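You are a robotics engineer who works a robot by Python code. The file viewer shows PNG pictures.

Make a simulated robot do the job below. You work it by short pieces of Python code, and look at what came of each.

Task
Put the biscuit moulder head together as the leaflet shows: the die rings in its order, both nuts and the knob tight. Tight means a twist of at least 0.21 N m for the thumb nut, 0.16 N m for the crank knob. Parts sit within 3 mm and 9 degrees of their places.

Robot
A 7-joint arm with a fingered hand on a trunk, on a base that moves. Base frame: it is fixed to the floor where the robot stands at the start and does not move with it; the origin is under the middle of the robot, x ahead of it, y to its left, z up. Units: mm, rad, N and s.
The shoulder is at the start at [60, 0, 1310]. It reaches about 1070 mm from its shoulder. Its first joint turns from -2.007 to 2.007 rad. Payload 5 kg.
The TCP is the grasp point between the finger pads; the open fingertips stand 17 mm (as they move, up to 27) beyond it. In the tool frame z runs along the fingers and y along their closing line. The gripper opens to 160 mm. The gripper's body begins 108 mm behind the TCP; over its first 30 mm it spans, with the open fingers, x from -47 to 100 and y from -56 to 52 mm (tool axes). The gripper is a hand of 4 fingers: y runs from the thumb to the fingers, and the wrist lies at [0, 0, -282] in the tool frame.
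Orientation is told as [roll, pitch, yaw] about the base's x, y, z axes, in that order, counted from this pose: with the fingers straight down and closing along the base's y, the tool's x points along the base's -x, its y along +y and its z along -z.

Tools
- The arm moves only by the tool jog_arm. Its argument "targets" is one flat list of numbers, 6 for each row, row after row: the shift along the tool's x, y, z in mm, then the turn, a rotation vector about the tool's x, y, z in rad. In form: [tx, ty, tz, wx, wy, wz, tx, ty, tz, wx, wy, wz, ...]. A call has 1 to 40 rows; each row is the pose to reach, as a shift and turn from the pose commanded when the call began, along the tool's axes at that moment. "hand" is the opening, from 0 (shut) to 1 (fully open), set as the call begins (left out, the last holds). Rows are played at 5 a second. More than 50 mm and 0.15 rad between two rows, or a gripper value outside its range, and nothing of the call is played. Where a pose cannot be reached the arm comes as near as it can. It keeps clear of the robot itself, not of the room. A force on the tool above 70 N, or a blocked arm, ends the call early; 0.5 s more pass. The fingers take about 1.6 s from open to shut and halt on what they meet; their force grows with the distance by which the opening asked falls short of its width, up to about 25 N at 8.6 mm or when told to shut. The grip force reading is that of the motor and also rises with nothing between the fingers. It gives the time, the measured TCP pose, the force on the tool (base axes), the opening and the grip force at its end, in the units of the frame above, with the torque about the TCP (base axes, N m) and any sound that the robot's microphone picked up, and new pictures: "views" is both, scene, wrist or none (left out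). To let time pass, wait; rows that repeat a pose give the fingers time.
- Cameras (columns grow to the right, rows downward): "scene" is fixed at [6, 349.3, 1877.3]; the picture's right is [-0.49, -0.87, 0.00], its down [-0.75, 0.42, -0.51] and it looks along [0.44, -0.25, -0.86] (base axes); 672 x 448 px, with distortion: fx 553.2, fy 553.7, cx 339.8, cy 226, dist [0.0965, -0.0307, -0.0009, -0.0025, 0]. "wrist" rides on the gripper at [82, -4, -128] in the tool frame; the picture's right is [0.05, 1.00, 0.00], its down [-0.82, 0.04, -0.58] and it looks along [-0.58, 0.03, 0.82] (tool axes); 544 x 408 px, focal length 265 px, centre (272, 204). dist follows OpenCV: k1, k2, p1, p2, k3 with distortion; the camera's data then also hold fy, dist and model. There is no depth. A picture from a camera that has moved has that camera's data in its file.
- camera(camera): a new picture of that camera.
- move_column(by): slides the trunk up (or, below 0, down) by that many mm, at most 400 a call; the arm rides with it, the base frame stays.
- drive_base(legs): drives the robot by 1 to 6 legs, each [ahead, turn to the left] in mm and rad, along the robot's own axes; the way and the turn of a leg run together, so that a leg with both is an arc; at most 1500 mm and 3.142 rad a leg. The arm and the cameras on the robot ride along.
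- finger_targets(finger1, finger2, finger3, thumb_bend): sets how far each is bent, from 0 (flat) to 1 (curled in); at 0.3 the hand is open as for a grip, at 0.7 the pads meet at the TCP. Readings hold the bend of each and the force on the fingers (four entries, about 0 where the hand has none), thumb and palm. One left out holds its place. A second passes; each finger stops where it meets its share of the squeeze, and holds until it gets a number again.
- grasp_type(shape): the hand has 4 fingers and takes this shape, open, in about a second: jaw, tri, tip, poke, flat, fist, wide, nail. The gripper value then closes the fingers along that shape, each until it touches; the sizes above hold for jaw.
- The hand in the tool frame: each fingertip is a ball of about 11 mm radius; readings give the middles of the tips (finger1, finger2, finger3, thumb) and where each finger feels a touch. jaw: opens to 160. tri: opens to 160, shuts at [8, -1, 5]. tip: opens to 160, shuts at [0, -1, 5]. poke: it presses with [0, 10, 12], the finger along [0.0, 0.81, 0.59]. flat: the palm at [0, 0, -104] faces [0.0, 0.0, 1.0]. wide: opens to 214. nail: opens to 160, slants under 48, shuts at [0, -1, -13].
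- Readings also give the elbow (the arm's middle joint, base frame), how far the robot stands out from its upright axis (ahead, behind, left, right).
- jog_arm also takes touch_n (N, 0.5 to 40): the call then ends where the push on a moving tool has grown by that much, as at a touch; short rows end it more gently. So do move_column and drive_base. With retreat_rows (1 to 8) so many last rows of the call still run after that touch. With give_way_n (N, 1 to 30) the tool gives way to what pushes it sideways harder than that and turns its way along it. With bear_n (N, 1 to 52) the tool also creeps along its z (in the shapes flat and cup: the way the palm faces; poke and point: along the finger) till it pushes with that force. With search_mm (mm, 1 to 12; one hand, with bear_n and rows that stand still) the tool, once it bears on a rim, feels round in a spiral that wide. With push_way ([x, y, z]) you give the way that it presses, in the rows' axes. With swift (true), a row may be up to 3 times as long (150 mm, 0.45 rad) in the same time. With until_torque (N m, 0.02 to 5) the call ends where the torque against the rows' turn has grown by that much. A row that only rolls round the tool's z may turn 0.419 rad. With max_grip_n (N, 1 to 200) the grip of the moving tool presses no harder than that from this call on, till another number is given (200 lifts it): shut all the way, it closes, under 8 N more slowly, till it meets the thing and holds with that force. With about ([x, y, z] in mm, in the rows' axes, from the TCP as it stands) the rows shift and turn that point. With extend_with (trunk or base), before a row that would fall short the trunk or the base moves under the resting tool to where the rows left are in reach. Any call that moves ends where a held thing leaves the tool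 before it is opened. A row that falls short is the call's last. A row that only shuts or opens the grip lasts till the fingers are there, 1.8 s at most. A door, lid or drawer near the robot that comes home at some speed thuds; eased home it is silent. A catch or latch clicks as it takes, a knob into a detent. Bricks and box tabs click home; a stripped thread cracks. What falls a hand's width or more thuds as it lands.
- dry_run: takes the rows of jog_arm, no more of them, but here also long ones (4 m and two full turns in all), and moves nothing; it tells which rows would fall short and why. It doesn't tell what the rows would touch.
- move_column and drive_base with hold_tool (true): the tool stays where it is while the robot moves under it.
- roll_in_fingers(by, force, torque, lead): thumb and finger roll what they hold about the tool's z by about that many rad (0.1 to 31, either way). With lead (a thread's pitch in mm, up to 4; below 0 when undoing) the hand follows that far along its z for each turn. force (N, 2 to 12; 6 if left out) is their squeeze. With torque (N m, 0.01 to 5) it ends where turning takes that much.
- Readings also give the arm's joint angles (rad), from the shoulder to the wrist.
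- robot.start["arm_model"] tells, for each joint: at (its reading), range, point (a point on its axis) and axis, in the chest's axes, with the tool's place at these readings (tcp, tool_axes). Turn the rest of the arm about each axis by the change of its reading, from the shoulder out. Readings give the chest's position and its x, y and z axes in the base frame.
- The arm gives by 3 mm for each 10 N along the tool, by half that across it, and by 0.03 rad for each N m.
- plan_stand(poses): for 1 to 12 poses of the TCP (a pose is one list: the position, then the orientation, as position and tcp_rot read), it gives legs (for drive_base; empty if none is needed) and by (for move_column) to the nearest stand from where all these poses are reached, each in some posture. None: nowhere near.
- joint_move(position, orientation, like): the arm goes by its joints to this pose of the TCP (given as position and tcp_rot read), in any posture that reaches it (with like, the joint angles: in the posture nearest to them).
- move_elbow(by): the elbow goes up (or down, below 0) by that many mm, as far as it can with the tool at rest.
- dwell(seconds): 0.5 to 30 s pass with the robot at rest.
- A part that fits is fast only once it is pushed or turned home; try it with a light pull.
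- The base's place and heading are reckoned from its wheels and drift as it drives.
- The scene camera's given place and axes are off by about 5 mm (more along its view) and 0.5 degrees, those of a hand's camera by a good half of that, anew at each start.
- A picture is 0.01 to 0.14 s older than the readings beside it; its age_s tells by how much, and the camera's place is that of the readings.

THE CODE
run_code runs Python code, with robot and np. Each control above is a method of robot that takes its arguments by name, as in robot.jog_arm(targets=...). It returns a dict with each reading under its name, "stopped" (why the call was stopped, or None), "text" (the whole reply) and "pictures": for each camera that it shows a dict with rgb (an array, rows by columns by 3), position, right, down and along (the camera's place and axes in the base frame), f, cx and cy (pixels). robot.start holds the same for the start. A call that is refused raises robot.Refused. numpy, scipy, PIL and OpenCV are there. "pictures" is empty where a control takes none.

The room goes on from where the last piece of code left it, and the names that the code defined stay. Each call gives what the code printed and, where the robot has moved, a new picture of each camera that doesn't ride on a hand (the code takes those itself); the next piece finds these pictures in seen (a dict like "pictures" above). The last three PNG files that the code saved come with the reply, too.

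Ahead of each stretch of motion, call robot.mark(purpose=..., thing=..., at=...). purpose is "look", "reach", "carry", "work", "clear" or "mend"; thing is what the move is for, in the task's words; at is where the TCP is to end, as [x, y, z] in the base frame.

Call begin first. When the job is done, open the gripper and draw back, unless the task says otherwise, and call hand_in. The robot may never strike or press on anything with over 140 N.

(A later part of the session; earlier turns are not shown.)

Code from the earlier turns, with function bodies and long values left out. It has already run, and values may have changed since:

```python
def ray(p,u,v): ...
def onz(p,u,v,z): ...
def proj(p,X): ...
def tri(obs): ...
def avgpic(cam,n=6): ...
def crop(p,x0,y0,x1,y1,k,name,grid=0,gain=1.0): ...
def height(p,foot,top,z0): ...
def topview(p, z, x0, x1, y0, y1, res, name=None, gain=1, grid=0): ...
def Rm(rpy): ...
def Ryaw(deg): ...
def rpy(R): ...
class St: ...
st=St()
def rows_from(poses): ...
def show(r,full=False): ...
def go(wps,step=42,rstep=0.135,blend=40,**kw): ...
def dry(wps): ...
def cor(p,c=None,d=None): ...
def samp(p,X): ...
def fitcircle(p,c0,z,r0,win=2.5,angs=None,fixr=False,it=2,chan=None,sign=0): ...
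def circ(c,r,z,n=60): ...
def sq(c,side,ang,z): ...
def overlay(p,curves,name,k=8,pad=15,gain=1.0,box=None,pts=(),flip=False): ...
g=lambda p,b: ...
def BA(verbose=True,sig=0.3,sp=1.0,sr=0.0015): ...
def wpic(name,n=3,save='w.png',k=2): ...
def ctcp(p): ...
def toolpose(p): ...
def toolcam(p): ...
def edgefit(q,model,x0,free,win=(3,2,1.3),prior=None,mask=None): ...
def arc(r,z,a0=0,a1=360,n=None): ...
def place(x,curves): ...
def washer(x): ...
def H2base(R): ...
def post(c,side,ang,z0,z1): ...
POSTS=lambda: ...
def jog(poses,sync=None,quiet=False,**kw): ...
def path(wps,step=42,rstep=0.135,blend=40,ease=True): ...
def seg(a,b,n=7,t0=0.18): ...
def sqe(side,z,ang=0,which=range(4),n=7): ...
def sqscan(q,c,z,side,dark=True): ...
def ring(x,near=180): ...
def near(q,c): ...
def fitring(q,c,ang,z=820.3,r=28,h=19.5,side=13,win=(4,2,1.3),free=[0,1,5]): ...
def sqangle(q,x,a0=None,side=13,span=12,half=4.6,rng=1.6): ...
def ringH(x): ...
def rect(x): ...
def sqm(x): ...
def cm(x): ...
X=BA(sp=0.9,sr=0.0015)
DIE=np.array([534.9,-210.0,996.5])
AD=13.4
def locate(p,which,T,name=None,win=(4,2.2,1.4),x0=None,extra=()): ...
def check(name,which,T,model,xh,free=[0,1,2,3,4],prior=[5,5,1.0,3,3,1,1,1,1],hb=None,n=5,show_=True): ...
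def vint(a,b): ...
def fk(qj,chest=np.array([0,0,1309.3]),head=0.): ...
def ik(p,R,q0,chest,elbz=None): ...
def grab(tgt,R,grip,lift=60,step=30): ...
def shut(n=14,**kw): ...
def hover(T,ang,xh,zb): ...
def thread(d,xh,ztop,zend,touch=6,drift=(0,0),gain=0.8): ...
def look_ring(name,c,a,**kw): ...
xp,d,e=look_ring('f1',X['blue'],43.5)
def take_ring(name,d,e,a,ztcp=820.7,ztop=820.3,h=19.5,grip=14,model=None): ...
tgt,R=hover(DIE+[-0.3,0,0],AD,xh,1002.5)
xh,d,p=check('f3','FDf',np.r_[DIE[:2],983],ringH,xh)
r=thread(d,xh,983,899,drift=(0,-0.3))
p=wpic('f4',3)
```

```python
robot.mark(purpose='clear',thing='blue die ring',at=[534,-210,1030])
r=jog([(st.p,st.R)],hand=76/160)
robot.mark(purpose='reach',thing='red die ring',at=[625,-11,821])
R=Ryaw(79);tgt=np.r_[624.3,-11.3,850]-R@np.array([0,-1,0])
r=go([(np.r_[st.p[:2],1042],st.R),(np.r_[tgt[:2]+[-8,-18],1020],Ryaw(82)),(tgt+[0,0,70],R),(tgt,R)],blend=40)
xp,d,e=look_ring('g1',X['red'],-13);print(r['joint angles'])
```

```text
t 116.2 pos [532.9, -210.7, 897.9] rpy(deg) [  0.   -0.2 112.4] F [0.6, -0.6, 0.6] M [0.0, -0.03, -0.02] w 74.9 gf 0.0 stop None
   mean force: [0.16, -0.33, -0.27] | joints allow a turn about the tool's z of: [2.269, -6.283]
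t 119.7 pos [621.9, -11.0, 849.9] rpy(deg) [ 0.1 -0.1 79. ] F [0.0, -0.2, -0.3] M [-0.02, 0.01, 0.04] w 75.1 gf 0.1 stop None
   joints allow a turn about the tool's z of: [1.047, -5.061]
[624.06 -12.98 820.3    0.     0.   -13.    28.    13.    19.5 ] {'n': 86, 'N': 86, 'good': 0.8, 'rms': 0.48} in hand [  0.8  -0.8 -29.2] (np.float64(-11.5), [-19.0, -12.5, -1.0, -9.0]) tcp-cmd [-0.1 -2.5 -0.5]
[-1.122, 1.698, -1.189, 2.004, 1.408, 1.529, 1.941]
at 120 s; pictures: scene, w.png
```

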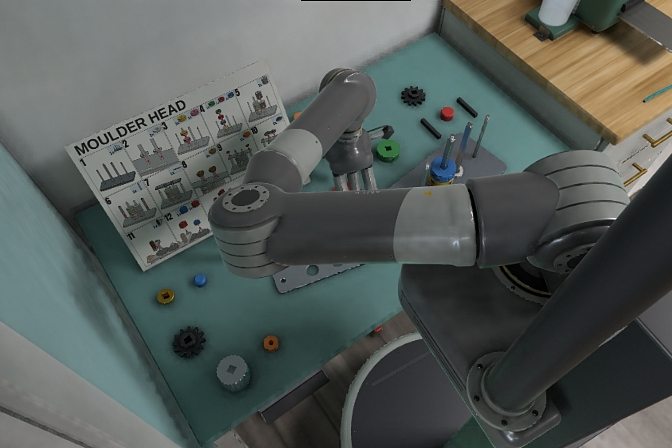

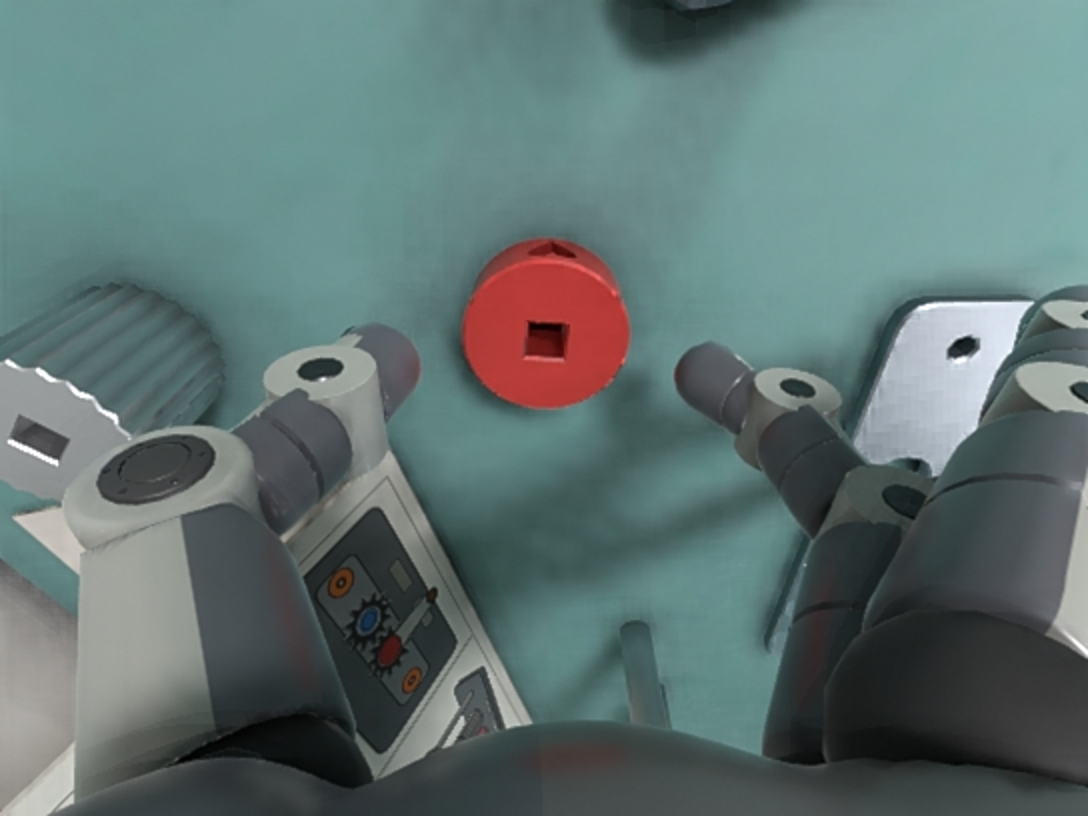

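```python
xh=take_ring('g2',d,e,-2)
```

```text
t 120.5 pos [622.7, -8.7, 821.0] rpy(deg) [ 0.1 -0.1 79. ] F [0.6, 0.7, -0.1] M [0.0, 0.05, -0.01] w 75.1 gf 0.1 stop None
   joints allow a turn about the tool's z of: [0.524, -5.061]
t 122.4 pos [622.6, -8.8, 820.9] rpy(deg) [ 0.1 -0.1 79. ] F [0.4, -1.2, 0.6] M [0.03, 0.01, -0.04] w 49.9 gf 14.3 stop None
   mean force: [0.14, 0.03, -0.02] | touch: [-, [-0.7, 27.1, 6.3], -, [0.9, -27.3, 4.0]] | joints allow a turn about the tool's z of: [0.524, -5.061]
[[30.1, 112.0, -3.6], [0.1, 34.9, 7.1], [-30.1, 111.3, -4.2], [-0.4, -37.8, 3.8]] [0.1, 13.5, 0.0, 0.0, 13.4, 0.1]
[-0.75 -1.2  -0.77  2.94  0.45 -2.   28.   13.   19.5 ] {'n': 79, 'N': 79, 'good': 0.94, 'rms': 0.36} (np.float64(1.0), [1.5, 3.0, 1.0, -0.5])
at 122 s; pictures: scene, a.png
```

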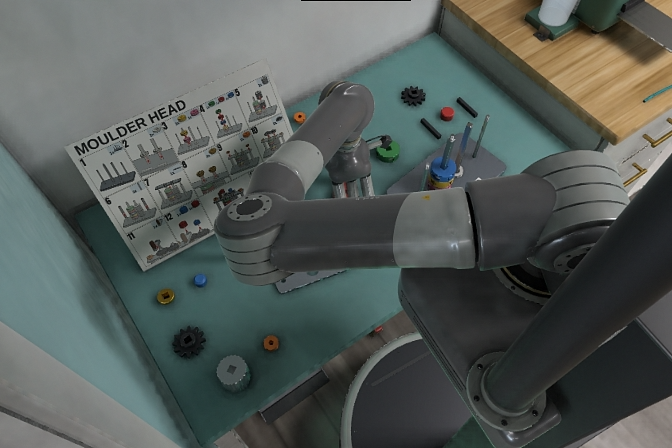

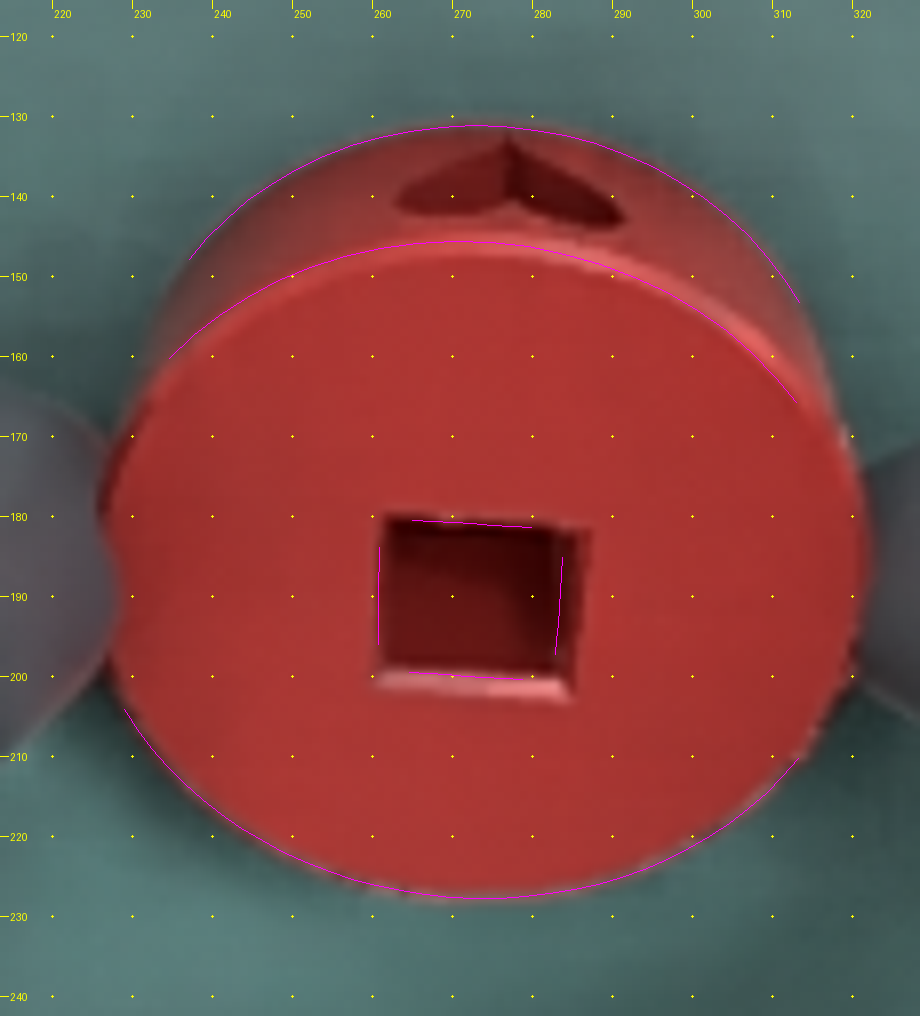

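```python
def ringS(x):
    r=x[6];h=x[8];a=180-x[5]
    return place(x,[arc(r,0,a+112,a+248,35),arc(r,-h,a-60,a+60,29)])
q=toolcam(st.pics['g2']);xh[3:5]=0
xh,inf=edgefit(q,ringS,xh,[0,1,2]);an=sqangle(q,xh,-1);print(xh.round(2),inf,an);xh[5]=an[0]
robot.mark(purpose='carry',thing='red die ring',at=[535,-211,903])
tgt,R=hover(DIE+[-0.3,0,0],AD,xh,1002.5)
r=go([(st.p+[0,0,80],st.R),([612,-40,1040],Ryaw(84)),(tgt+[2,5,22],R),(tgt,R)],blend=45)
xh,d,p=check('g3','FDf',np.r_[DIE[:2],983],ringS,xh,free=[0,1,2]);print(sqangle(toolcam(p),xh))
```

```text
[-0.8  -0.37 -0.93  0.    0.    1.   28.   13.   19.5 ] {'n': 64, 'N': 64, 'good': 0.98, 'rms': 0.22} (np.float64(0.0), [-0.5, 3.0, 0.0, -0.5])
t 125.3 pos [533.5, -210.1, 1022.2] rpy(deg) [  0.   -0.3 103.5] F [-0.2, 0.2, -0.4] M [-0.01, 0.01, 0.05] w 50.0 gf 13.9 stop None
   touch: [-, [0.5, 27.5, 5.9], -, [-0.3, -28.6, 4.4]] | joints allow a turn about the tool's z of: [2.443, -6.109]
hand [-1.01 -0.59 -0.91  0.    0.    0.  ] {'n': 64, 'N': 64, 'good': 0.98, 'rms': 0.25} | base [-1.29 -1.24 -0.06  0.01 -0.08 -0.  ] {'n': 114, 'N': 116, 'good': 0.93, 'rms': 0.34}
bottom middle - target: base [-0.31 -0.38 18.11] H [-0.2   0.43 18.11] tcp-cmd [-1.5 -1.6 -1.5] tilt [  0.13  -0.32 103.54]
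(np.float64(-1.0), [-1.0, -1.0, -1.5, 1.5])
at 125 s; pictures: scene, a.png
```

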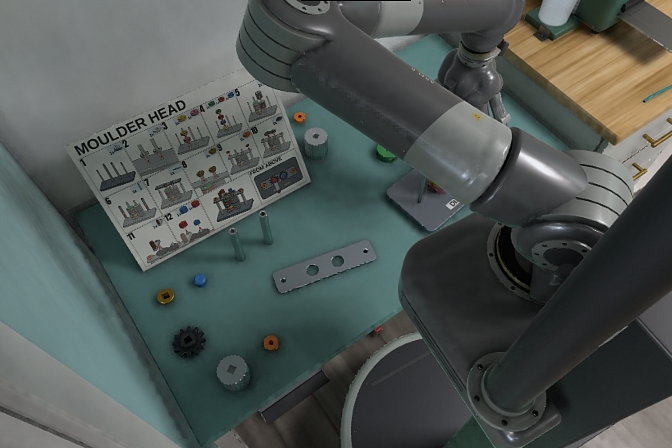

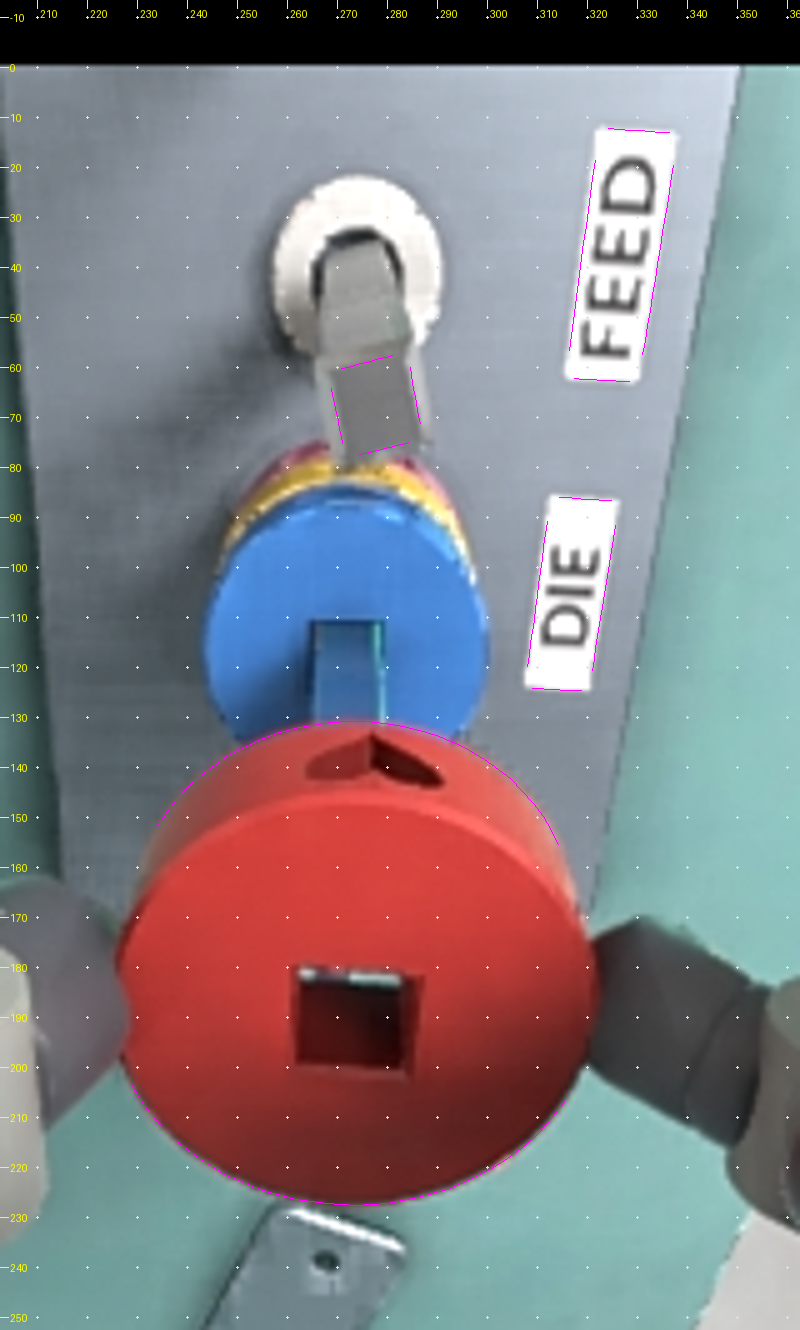

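```python
r=thread(d,xh,983,900,drift=(0,-0.2),touch=5)
p=wpic('g4',3);print(r['finger forces'],toolpose(p)[0])
```

```text
t 130.8 pos [534.2, -208.9, 910.9] rpy(deg) [  0.1  -0.3 103.6] F [0.0, -0.3, -1.5] M [-0.04, 0.06, -0.03] w 50.4 gf 13.5 stop stopped in row 12: the force on the tool changed by as much as was asked; the commanded pose now lies on the row's line, as far along as the tool got
   touch: [-, [0.6, 27.3, 6.4], -, [-0.2, -28.6, 4.4]] | joints allow a turn about the tool's z of: [2.094, -6.283] | stopped in row 12: the force on the tool changed by as much as was asked; the commanded pose now lies on the row's line, as far along as the tool got
[0.1, 13.8, 0.1, 0.1, 13.4, 0.0] [ 533.66332501 -210.16473943  912.82471557]
at 131 s; pictures: scene, w.png
```

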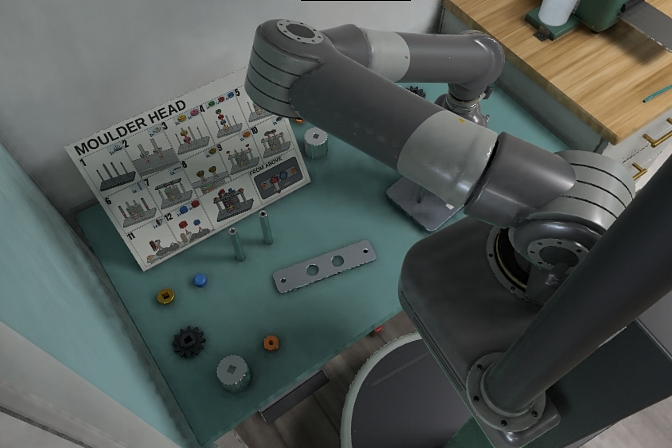

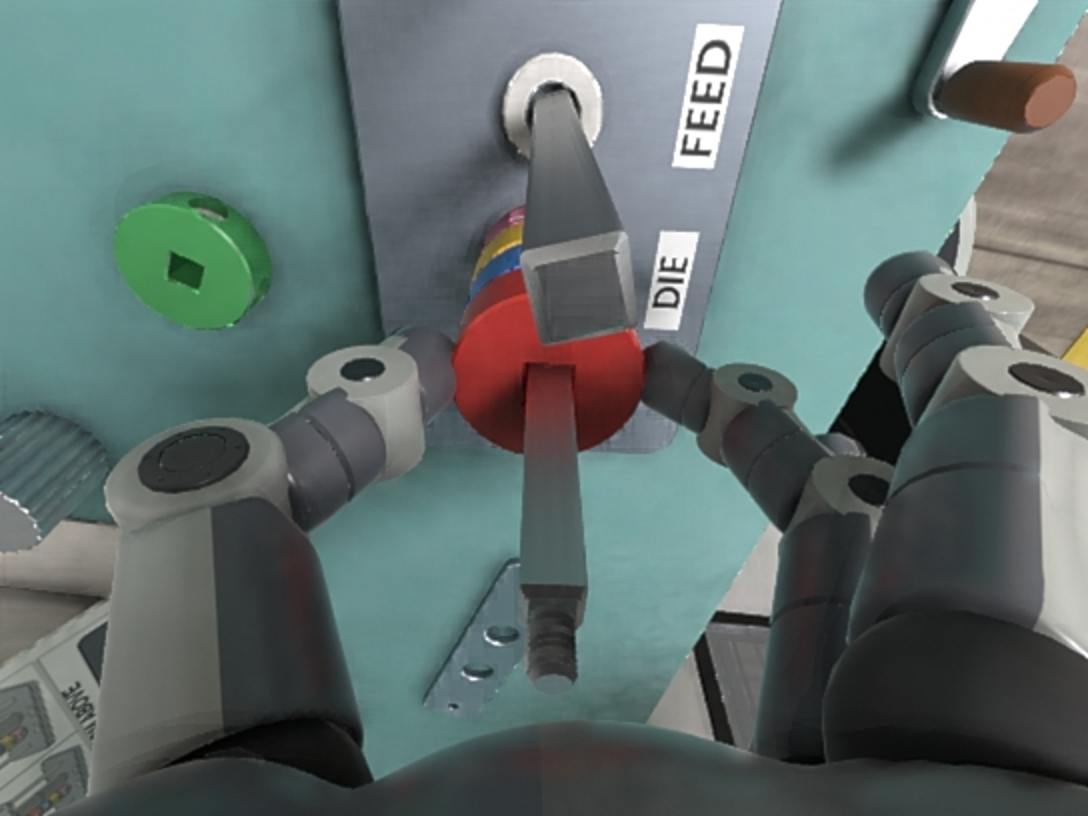

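```python
robot.mark(purpose='clear',thing='red die ring',at=[534,-210,1030])
r=jog([(st.p,st.R)],hand=76/160)
robot.mark(purpose='reach',thing='green die ring',at=[683,-165,821])
R=Ryaw(178);tgt=np.r_[683.2,-165,850]-R@np.array([0,-1,0])
r=go([(np.r_[st.p[:2],1042],st.R),(np.r_[tgt[:2]+[-8,-3],1025],Ryaw(165)),(tgt+[0,0,80],R),(tgt,R)],blend=40)
xp,d,e=look_ring('h1',X['green'],-14);print(r['joint angles'])
```

```text
t 132.5 pos [534.2, -208.8, 910.9] rpy(deg) [  0.1  -0.3 103.6] F [0.1, -0.1, -0.5] M [0.02, 0.02, 0.0] w 74.9 gf 0.1 stop None
   mean force: [-0.22, -0.04, -0.04] | joints allow a turn about the tool's z of: [2.094, -6.283]
t 136.4 pos [681.9, -164.4, 851.2] rpy(deg) [ -0.3   0.1 178.1] F [0.3, -0.1, -0.4] M [-0.02, 0.0, 0.01] w 75.0 gf 0.1 stop None
   joints allow a turn about the tool's z of: [2.967, -5.061]
[ 683.59 -164.39  820.3     0.      0.    -14.     28.     13.     19.5 ] {'n': 85, 'N': 86, 'good': 0.74, 'rms': 0.57} in hand [ -1.   -0.3 -29.8] (np.float64(-13.5), [-11.0, -13.5, -14.0, -16.5]) tcp-cmd [-0.6  1.2  0.1]
[-0.522, 1.36, -0.927, 1.792, 1.194, 1.063, 0.148]
at 136 s; pictures: scene, w.png
```

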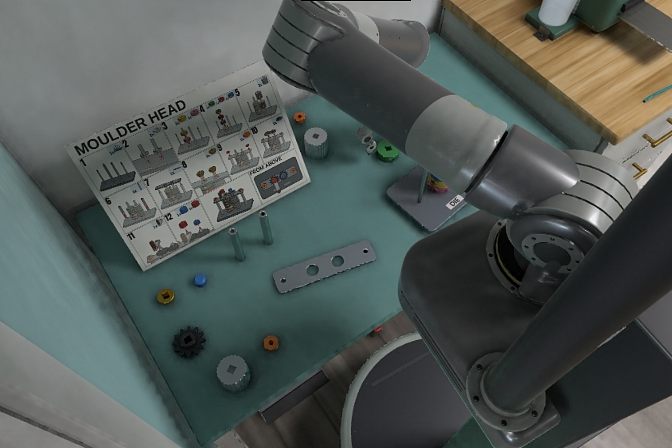

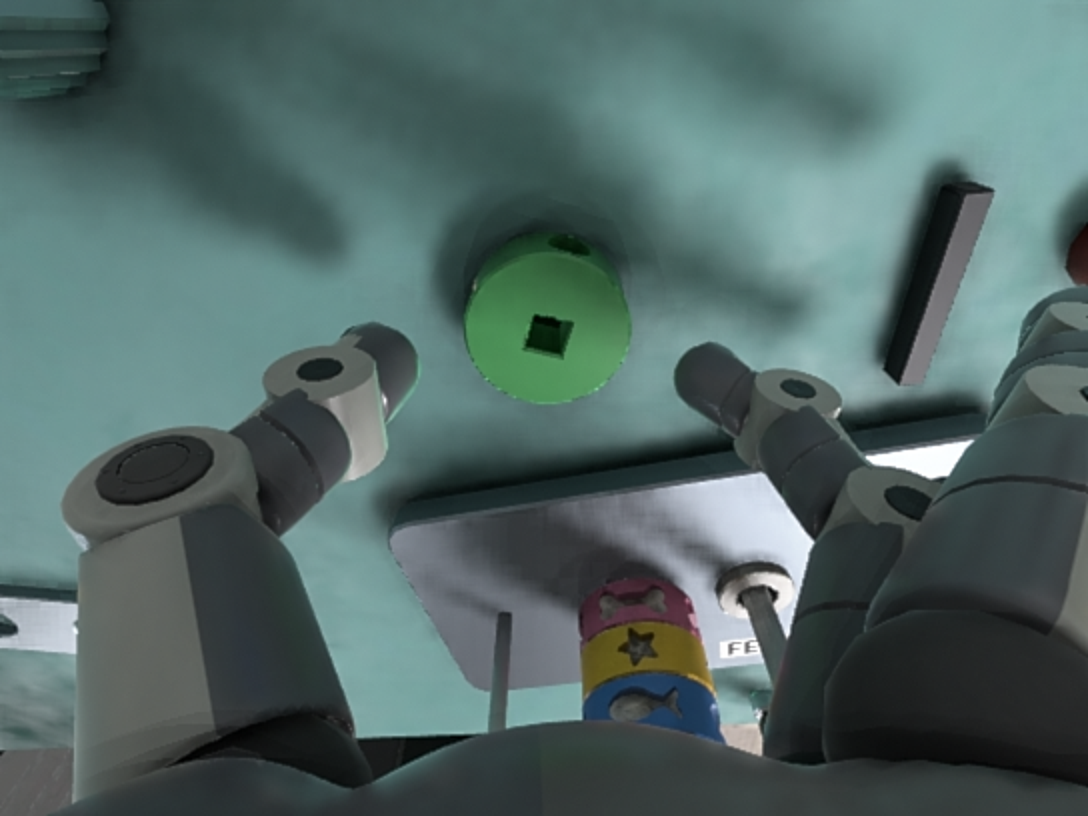

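```python
def take_ring(name,d,e,a,ztcp=820.7,ztop=820.3,h=19.5,grip=14,model=None,r0=28):
    model=model or ringS
    r=go([(np.r_[(st.p+d)[:2],ztcp-np.clip(e[2],-1.5,1.5)],st.R)],step=20)
    r=shut(grip)
    p=wpic(name,5,save=None);q=toolcam(p)
    xh,inf=edgefit(q,model,[0,-1,ztop-toolpose(p)[0][2],0,0,a,r0,13,h],[0,1,2],prior=[5,5,1.5,1,1,1,1,1,1],win=(4,2,1.3));an=sqangle(q,xh,a);print(xh.round(2),inf,an)
    xh[5]=an[0];overlay(q,model(xh)+ring(xh)[2:],'a.png',k=8)
    return xh
xh=take_ring('h2',d,e,-12)
```

```text
t 137.5 pos [683.0, -164.4, 821.7] rpy(deg) [ -0.3   0.2 178. ] F [-0.6, 0.3, -0.6] M [0.01, 0.02, -0.02] w 75.0 gf 0.0 stop None
   joints allow a turn about the tool's z of: [2.967, -5.061]
t 139.4 pos [682.8, -164.5, 821.2] rpy(deg) [ -0.3   0.2 178. ] F [0.3, -0.8, -0.2] M [0.0, 0.01, 0.0] w 50.9 gf 13.9 stop None
   mean force: [-0.06, 0.06, 0.07] | touch: [-, [0.9, 27.4, 5.5], -, [-1.6, -27.5, 4.1]] | joints allow a turn about the tool's z of: [2.967, -5.061]
[[29.5, 110.7, -3.2], [0.2, 34.9, 6.3], [-30.1, 110.7, -2.9], [-0.2, -38.2, 3.7]] [0.1, 13.2, 0.0, 0.0, 13.1, 0.1]
[  0.35  -0.98  -0.73   0.     0.   -12.    28.    13.    19.5 ] {'n': 64, 'N': 64, 'good': 0.73, 'rms': 0.54} (np.float64(-11.0), [-11.5, -13.5, -10.5, -10.0])
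at 139 s; pictures: scene, a.png
```

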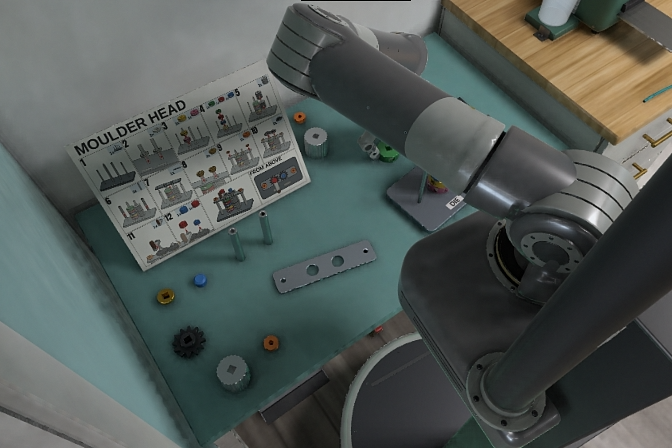

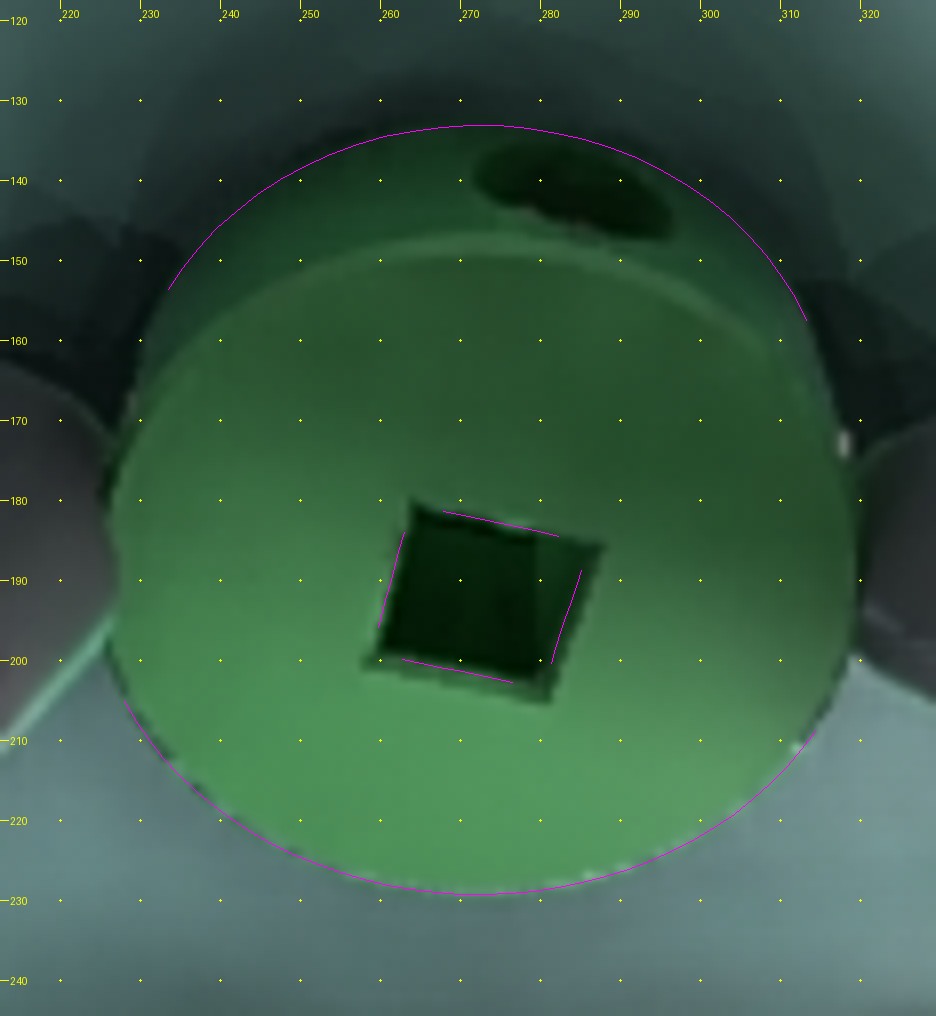

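```python
robot.mark(purpose='carry',thing='green die ring',at=[535,-211,933])
xh[5]=-11.5
tgt,R=hover(DIE+[-0.3,0,0],AD,xh,1003)
r=go([(st.p+[0,0,90],st.R),([672,-168,1040],Ryaw(163)),(tgt+[6,2,22],R),(tgt,R)],blend=45)
xh,d,p=check('h3','FDf',np.r_[DIE[:2],983],ringS,xh,free=[0,1,2]);print(sqangle(toolcam(p),xh))
```

```text
t 142.7 pos [532.6, -210.2, 1023.0] rpy(deg) [ -0.1  -0.1 115. ] F [0.3, -0.4, -0.6] M [-0.01, -0.01, 0.0] w 50.9 gf 13.7 stop None
   touch: [-, [1.1, 27.5, 6.0], -, [-1.3, -27.9, 5.0]] | joints allow a turn about the tool's z of: [2.618, -5.934]
hand [  0.14  -0.9   -1.25   0.     0.   -11.5 ] {'n': 64, 'N': 64, 'good': 0.98, 'rms': 0.22} | base [ 0.26 -0.62  0.04  0.02 -0.02  0.02] {'n': 115, 'N': 116, 'good': 0.97, 'rms': 0.3}
bottom middle - target: base [-1.11  0.78 20.08] H [ 1.19  0.65 20.08] tcp-cmd [-0.6  0.4  0.6] tilt [ -0.07  -0.05 115.12]
(np.float64(-10.0), [-10.5, -13.0, -7.5, -11.5])
at 143 s; pictures: scene, a.png
```

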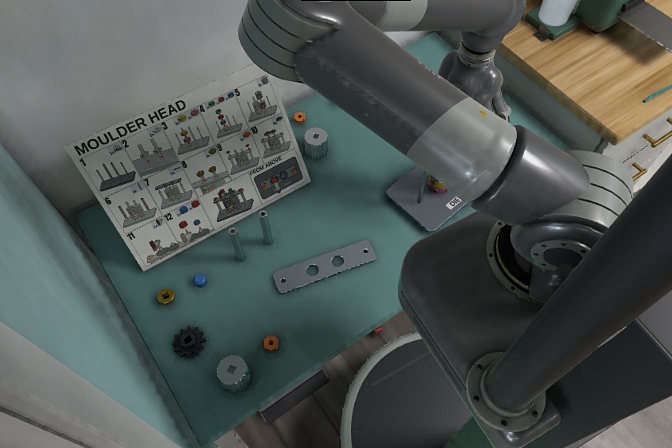

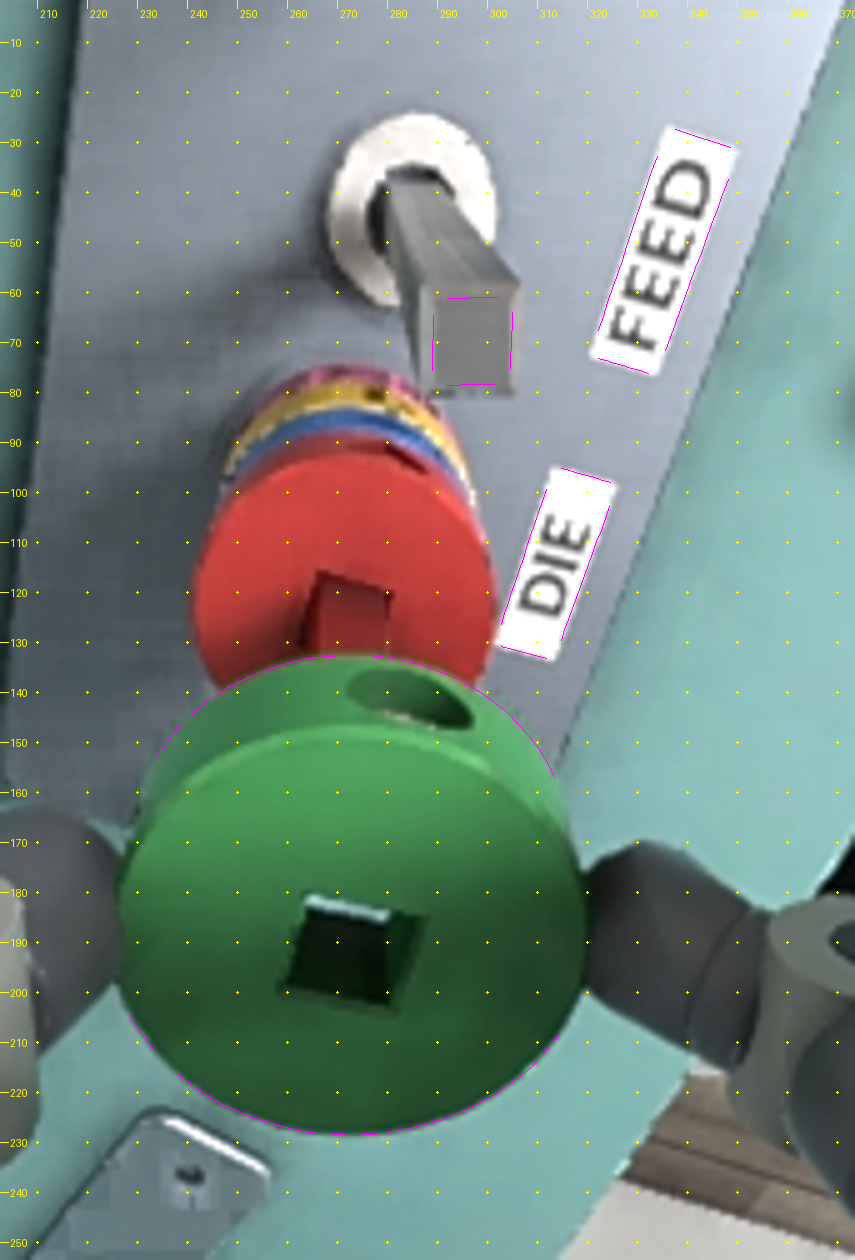

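```python
r=thread(d,xh,983,930,drift=(0,-0.2),touch=5)
p=wpic('h4',3);print(r['finger forces'],toolpose(p)[0])
```

```text
t 147.4 pos [534.4, -211.0, 933.7] rpy(deg) [ -0.1   0.  115. ] F [-0.8, 0.3, 1.0] M [0.0, 0.03, 0.0] w 51.0 gf 13.7 stop stopped in row 11: the force on the tool changed by as much as was asked; the commanded pose now lies on the row's line, as far along as the tool got
   touch: [-, [1.2, 27.3, 5.0], -, [-1.0, -27.7, 4.2]] | joints allow a turn about the tool's z of: [2.443, -6.109] | stopped in row 11: the force on the tool changed by as much as was asked; the commanded pose now lies on the row's line, as far along as the tool got
[0.0, 13.5, 0.0, 0.1, 12.8, 0.1] [ 533.71540626 -211.8069068   934.06917628]
at 147 s; pictures: scene, w.png
```

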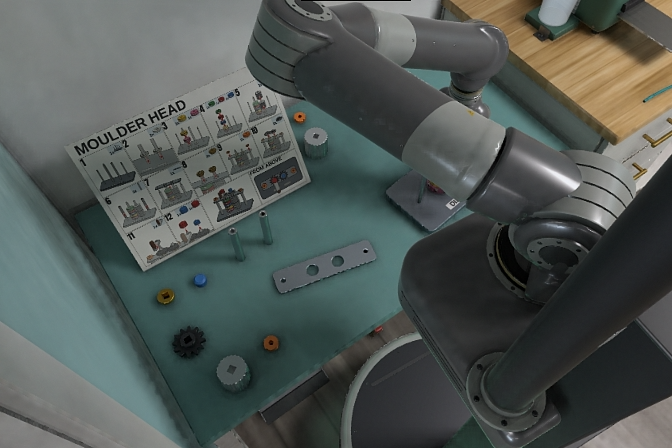

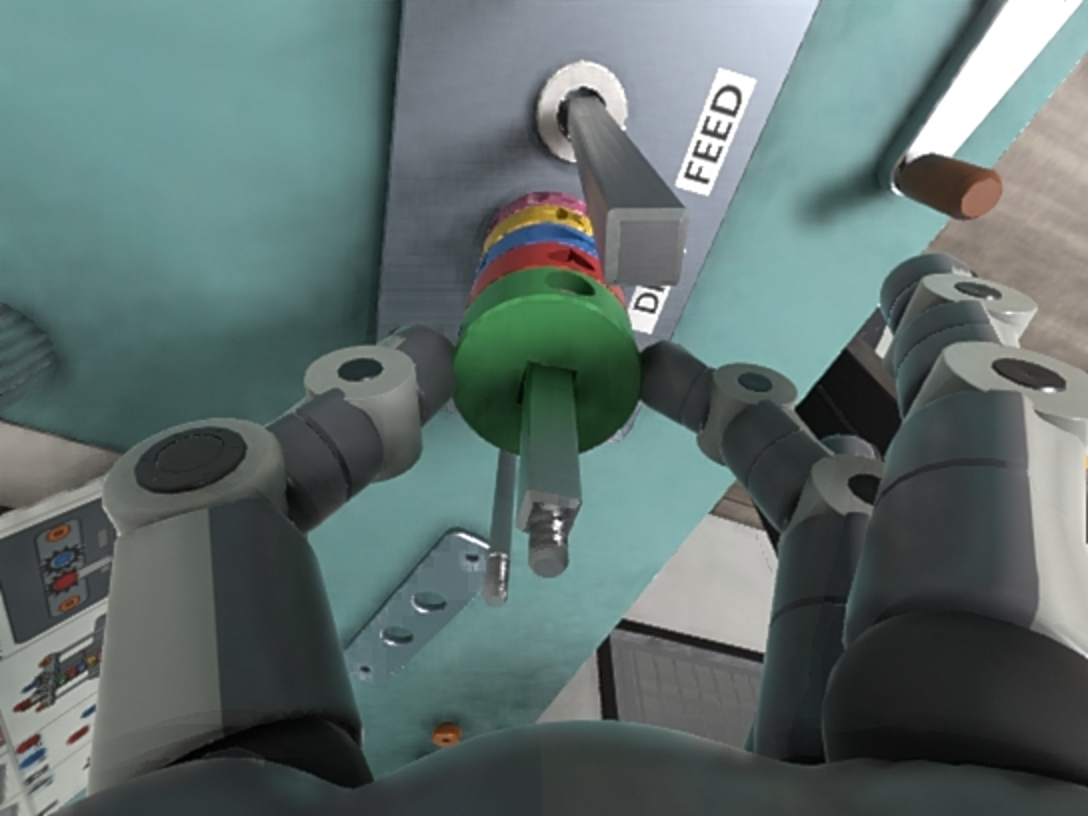

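```python
robot.mark(purpose='clear',thing='green die ring',at=[534,-210,1030])
r=jog([(st.p,st.R)],hand=76/160)
crop(st.pics['d0'],0,120,170,408,4,'a.png',10,1.2)
crop(st.pics['f1'],0,0,220,408,3,'b.png',20,1.3)
crop(st.pics['a1'],140,280,290,400,8,'c.png',10,1.2)
```

```text
t 148.9 pos [534.5, -210.9, 933.4] rpy(deg) [ -0.1  -0.1 115. ] F [0.0, -0.2, -0.3] M [-0.01, -0.02, 0.02] w 75.5 gf 0.1 stop None
   mean force: [-0.44, 0.03, 0.64] | joints allow a turn about the tool's z of: [2.443, -6.109]
at 149 s; pictures: scene, a.png, b.png, c.png
```

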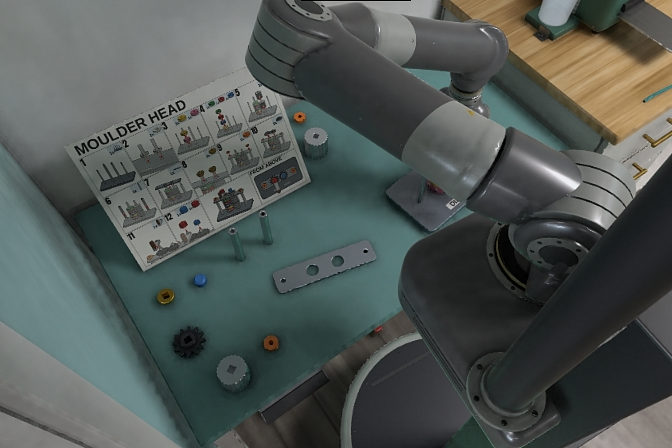

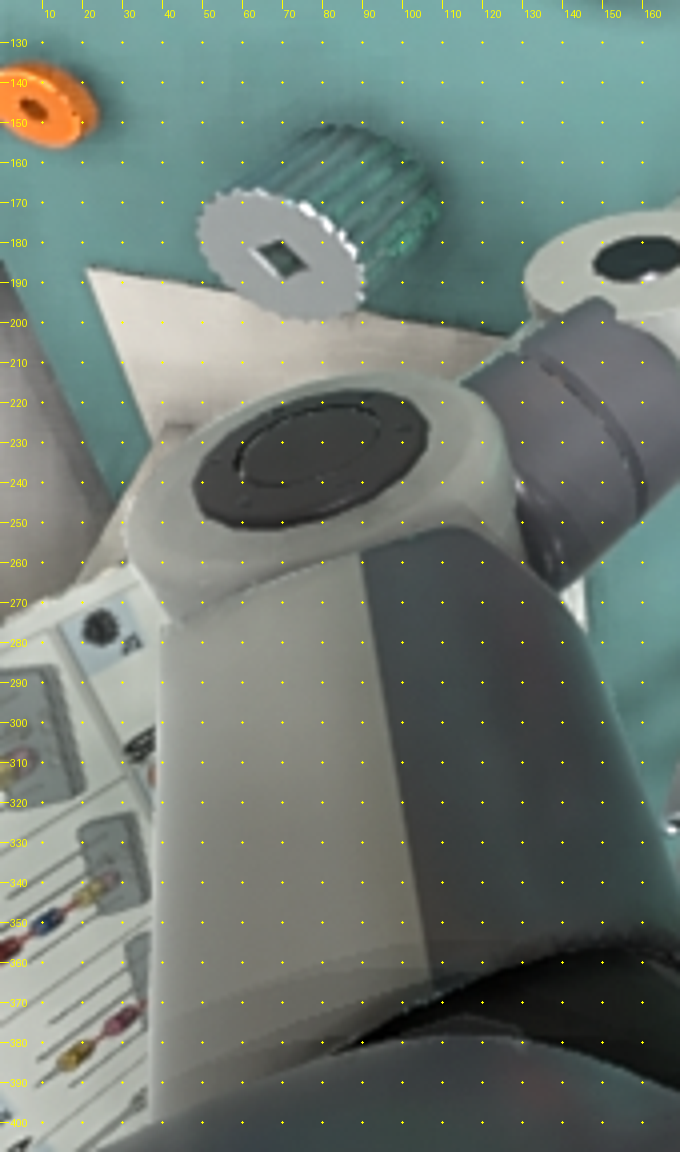

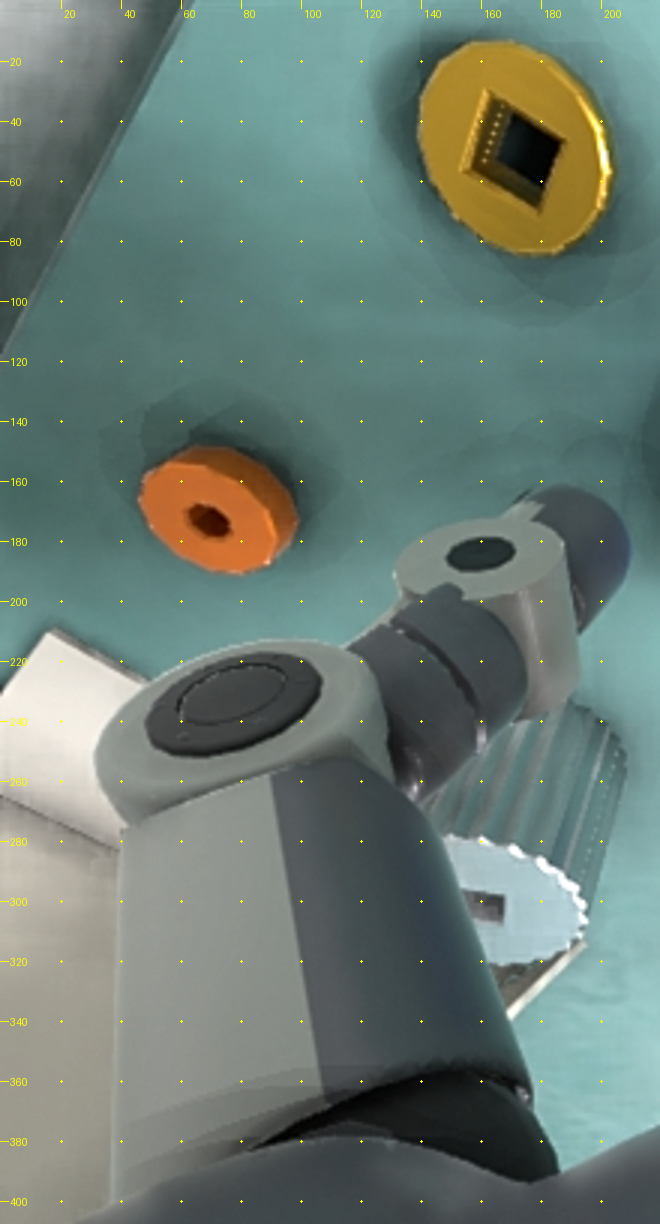

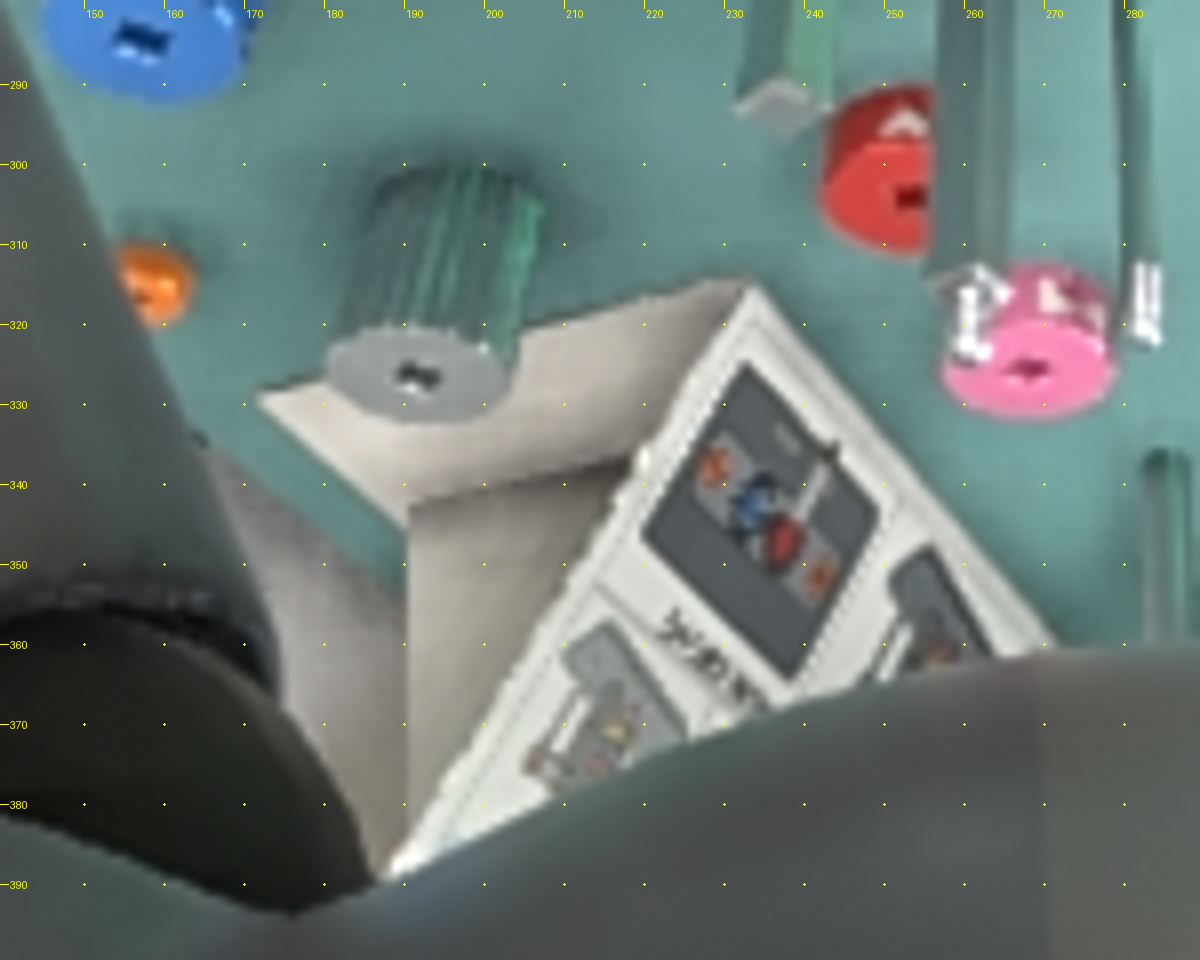

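```python
C=lambda k:cor(st.pics[k])
print('foot far corner',tri([(C('d0'),21,186.5),(C('f1'),16.5,209.5),(C('a1'),171.5,329)]))
print('front corner',tri([(C('S0'),310.5,181),(C('a1'),233.5,314.5),(C('c1'),206,38.5)]))
print('gusset',onz(C('a1'),190.5,343,803).round(),onz(C('d0'),40,226,803).round())
# right edge: plane from scene camera, rays from wrist
o,r1=ray(C('S0'),310.5,181);_,r2=ray(C('S0'),265.5,58);n=np.cross(r1,r2)
for k,u,v in [('a1',187.5,389),('d0',0,274.5),('d0',33,260.5),('c1',140,0)]:
    o2,r3=ray(C(k),u,v);print(k,(o2+r3*((o-o2)@n)/(r3@n)).round())
print('top corner',[onz(C('S0'),265.5,58,z).round() for z in(1030,1050,1070)])
print('table back edge',[onz(C('f1'),u,v,800).round() for u,v in[(64,0),(0,118)]],[onz(C('S0'),u,v,800).round() for u,v in[(434,32),(350,72),(290,106)]])
print('wall/cabinet corner',vint((C('S0'),440,35),(C('W0'),283,362)), [onz(C('S0'),450,0,z).round() for z in (892,)],onz(C('S0'),443.5,8,865).round(),onz(C('S0'),439,35,790).round())
print('nutA',tri([(C('S0'),299.3,115.7),(C('f1'),69.5,173),(C('d0'),7.7,147),(C('a7'),13.8,230)]))
print('bushA',tri([(C('S0'),337.4,96.8),(C('f1'),170.5,50)]))
print('rollA',tri([(C('S0'),315.3,135.6),(C('d0'),69.3,184.3),(C('g1'),18.5,219.5)]))
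for k in ('d0','d1','b4','g1','S0'): print(k,sqangle(C(k),np.r_[777,-17.5,854.5,0,0,40]))
for k in ('e1','b1','S0'): print('B',k,sqscan(C(k),X['rollB'],854.5,13),sqangle(C(k),np.r_[X['rollB'],0,0,25],span=20))
# hand knuckles from the wrist picture (joint caps)
q=toolcam(st.pics['f1'])
for nm,u,v,xx in [('thumb mid',78,234,-17),('thumb last',160,184,-13),('f2 last',398,193.5,-12),('f2 mid',452,249,-13)]:
    o,rr=ray(q,u,v);print(nm,(o+rr*(xx-o[0])/rr[0]).round())
```

```text
foot far corner (array([889.09302549,  54.21616019, 802.47282791]), [0.9854228096993388, 0.5539386472202356, 0.8338620140769191])
front corner (array([698.71346656,  39.37232401, 802.89553919]), [0.36046403605102867, 1.007392502950361, 1.1130354681438543])
gusset [874. 136. 803.] [875. 140. 803.]
a1 [792.  47. 960.]
d0 [795.  48. 969.]
d0 [777.  47. 943.]
c1 [738.  39. 848.]
top corner [array([ 881.,   41., 1030.]), array([ 860.,   48., 1050.]), array([ 839.,   55., 1070.])]
table back edge [array([ 942., -108.,  800.]), array([933., -13., 800.])] [array([ 982., -501.,  800.]), array([ 964., -220.,  800.]), array([934., -25., 800.])]
wall/cabinet corner (array([ 980., -524.,  782.]), array([ 980., -524.,  800.])) [array([ 980., -533.,  892.])] [ 988. -524.  865.] [ 975. -515.  790.]
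nutA (array([881.76811211, -25.80879776, 814.36104486]), [0.17118102261729673, 0.6086540473630742, 0.45972202615552965, 0.4187307292635424])
bushA (array([ 891.67675996, -140.86328401,  813.40965956]), [0.12327845043384963, 0.12327845043380006])
rollA (array([776.99655767, -17.36305946, 853.59087887]), [0.6952824083353757, 1.0442928448644495, 1.1300083352905017])
d0 (np.float64(38.0), [38.0, 43.5, 39.0, 34.0])
d1 (np.float64(41.5), [38.5, 44.0, 41.0, 52.0])
b4 (np.float64(31.5), [39.5, 28.0, 39.5, 48.5])
g1 (np.float64(45.0), [40.0, 47.0, 38.5, 34.5])
S0 (np.float64(32.0), [28.5, 40.0, 36.5, 28.0])
B e1 [  0.98  40.   360.46 376.1 ] (np.float64(39.0), [35.5, 45.0, 39.5, 40.0])
B b1 [  0.98  38.   360.21 376.85] (np.float64(38.0), [37.0, 35.5, 40.0, 39.5])
B S0 [  0.97  39.   360.21 377.1 ] (np.float64(38.0), [35.0, 35.0, 43.0, 40.5])
thumb mid [-17. -70.  59.]
thumb last [-13. -57.  17.]
f2 last [-12.  63.  14.]
f2 mid [-13.  68.  55.]
at 149 s; pictures: none, as the robot has not moved
```

```python
X['nutA']=np.array([881.8,-25.8,814.3]);X['bushA']=np.array([891.7,-140.9,813.5]);X['rollA']=np.array([777,-17.4,854.3]);X['rollB']=np.array([360.2,376.8,854.3])
robot.mark(purpose='reach',thing='feed roller (far)',at=[777,-17,852])
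R=Ryaw(95);tgt=np.r_[776.7,-17.8,930]-R@np.array([0,-1,0])
r=go([(np.r_[st.p[:2],1042],st.R),([735,-75,1030],Ryaw(98)),(tgt+[0,-10,50],R),(tgt,R)],blend=40)
p=wpic('i1',5);q=cor(p);tp,Rp=toolpose(p)
print(sqscan(q,X['rollA'],854.3,13),tp,r['joint angles'])
S=avgpic('scene',2);crop(S,230,0,400,190,6,'b.png',10,1.3)
```

```text
t 152.2 pos [774.7, -17.3, 931.5] rpy(deg) [ 0.1 -0.1 95. ] F [0.3, 0.8, -0.1] M [-0.02, -0.03, -0.03] w 76.1 gf 0.0 stop None
   joints allow a turn about the tool's z of: [1.222, -6.283]
[  0.92  40.   775.95 -18.45] [774.07332125 -17.6649987  930.67969213] [-0.834, 1.539, -1.299, 1.564, 1.084, 1.55, 1.88]
at 152 s; pictures: scene, w.png, b.png
```

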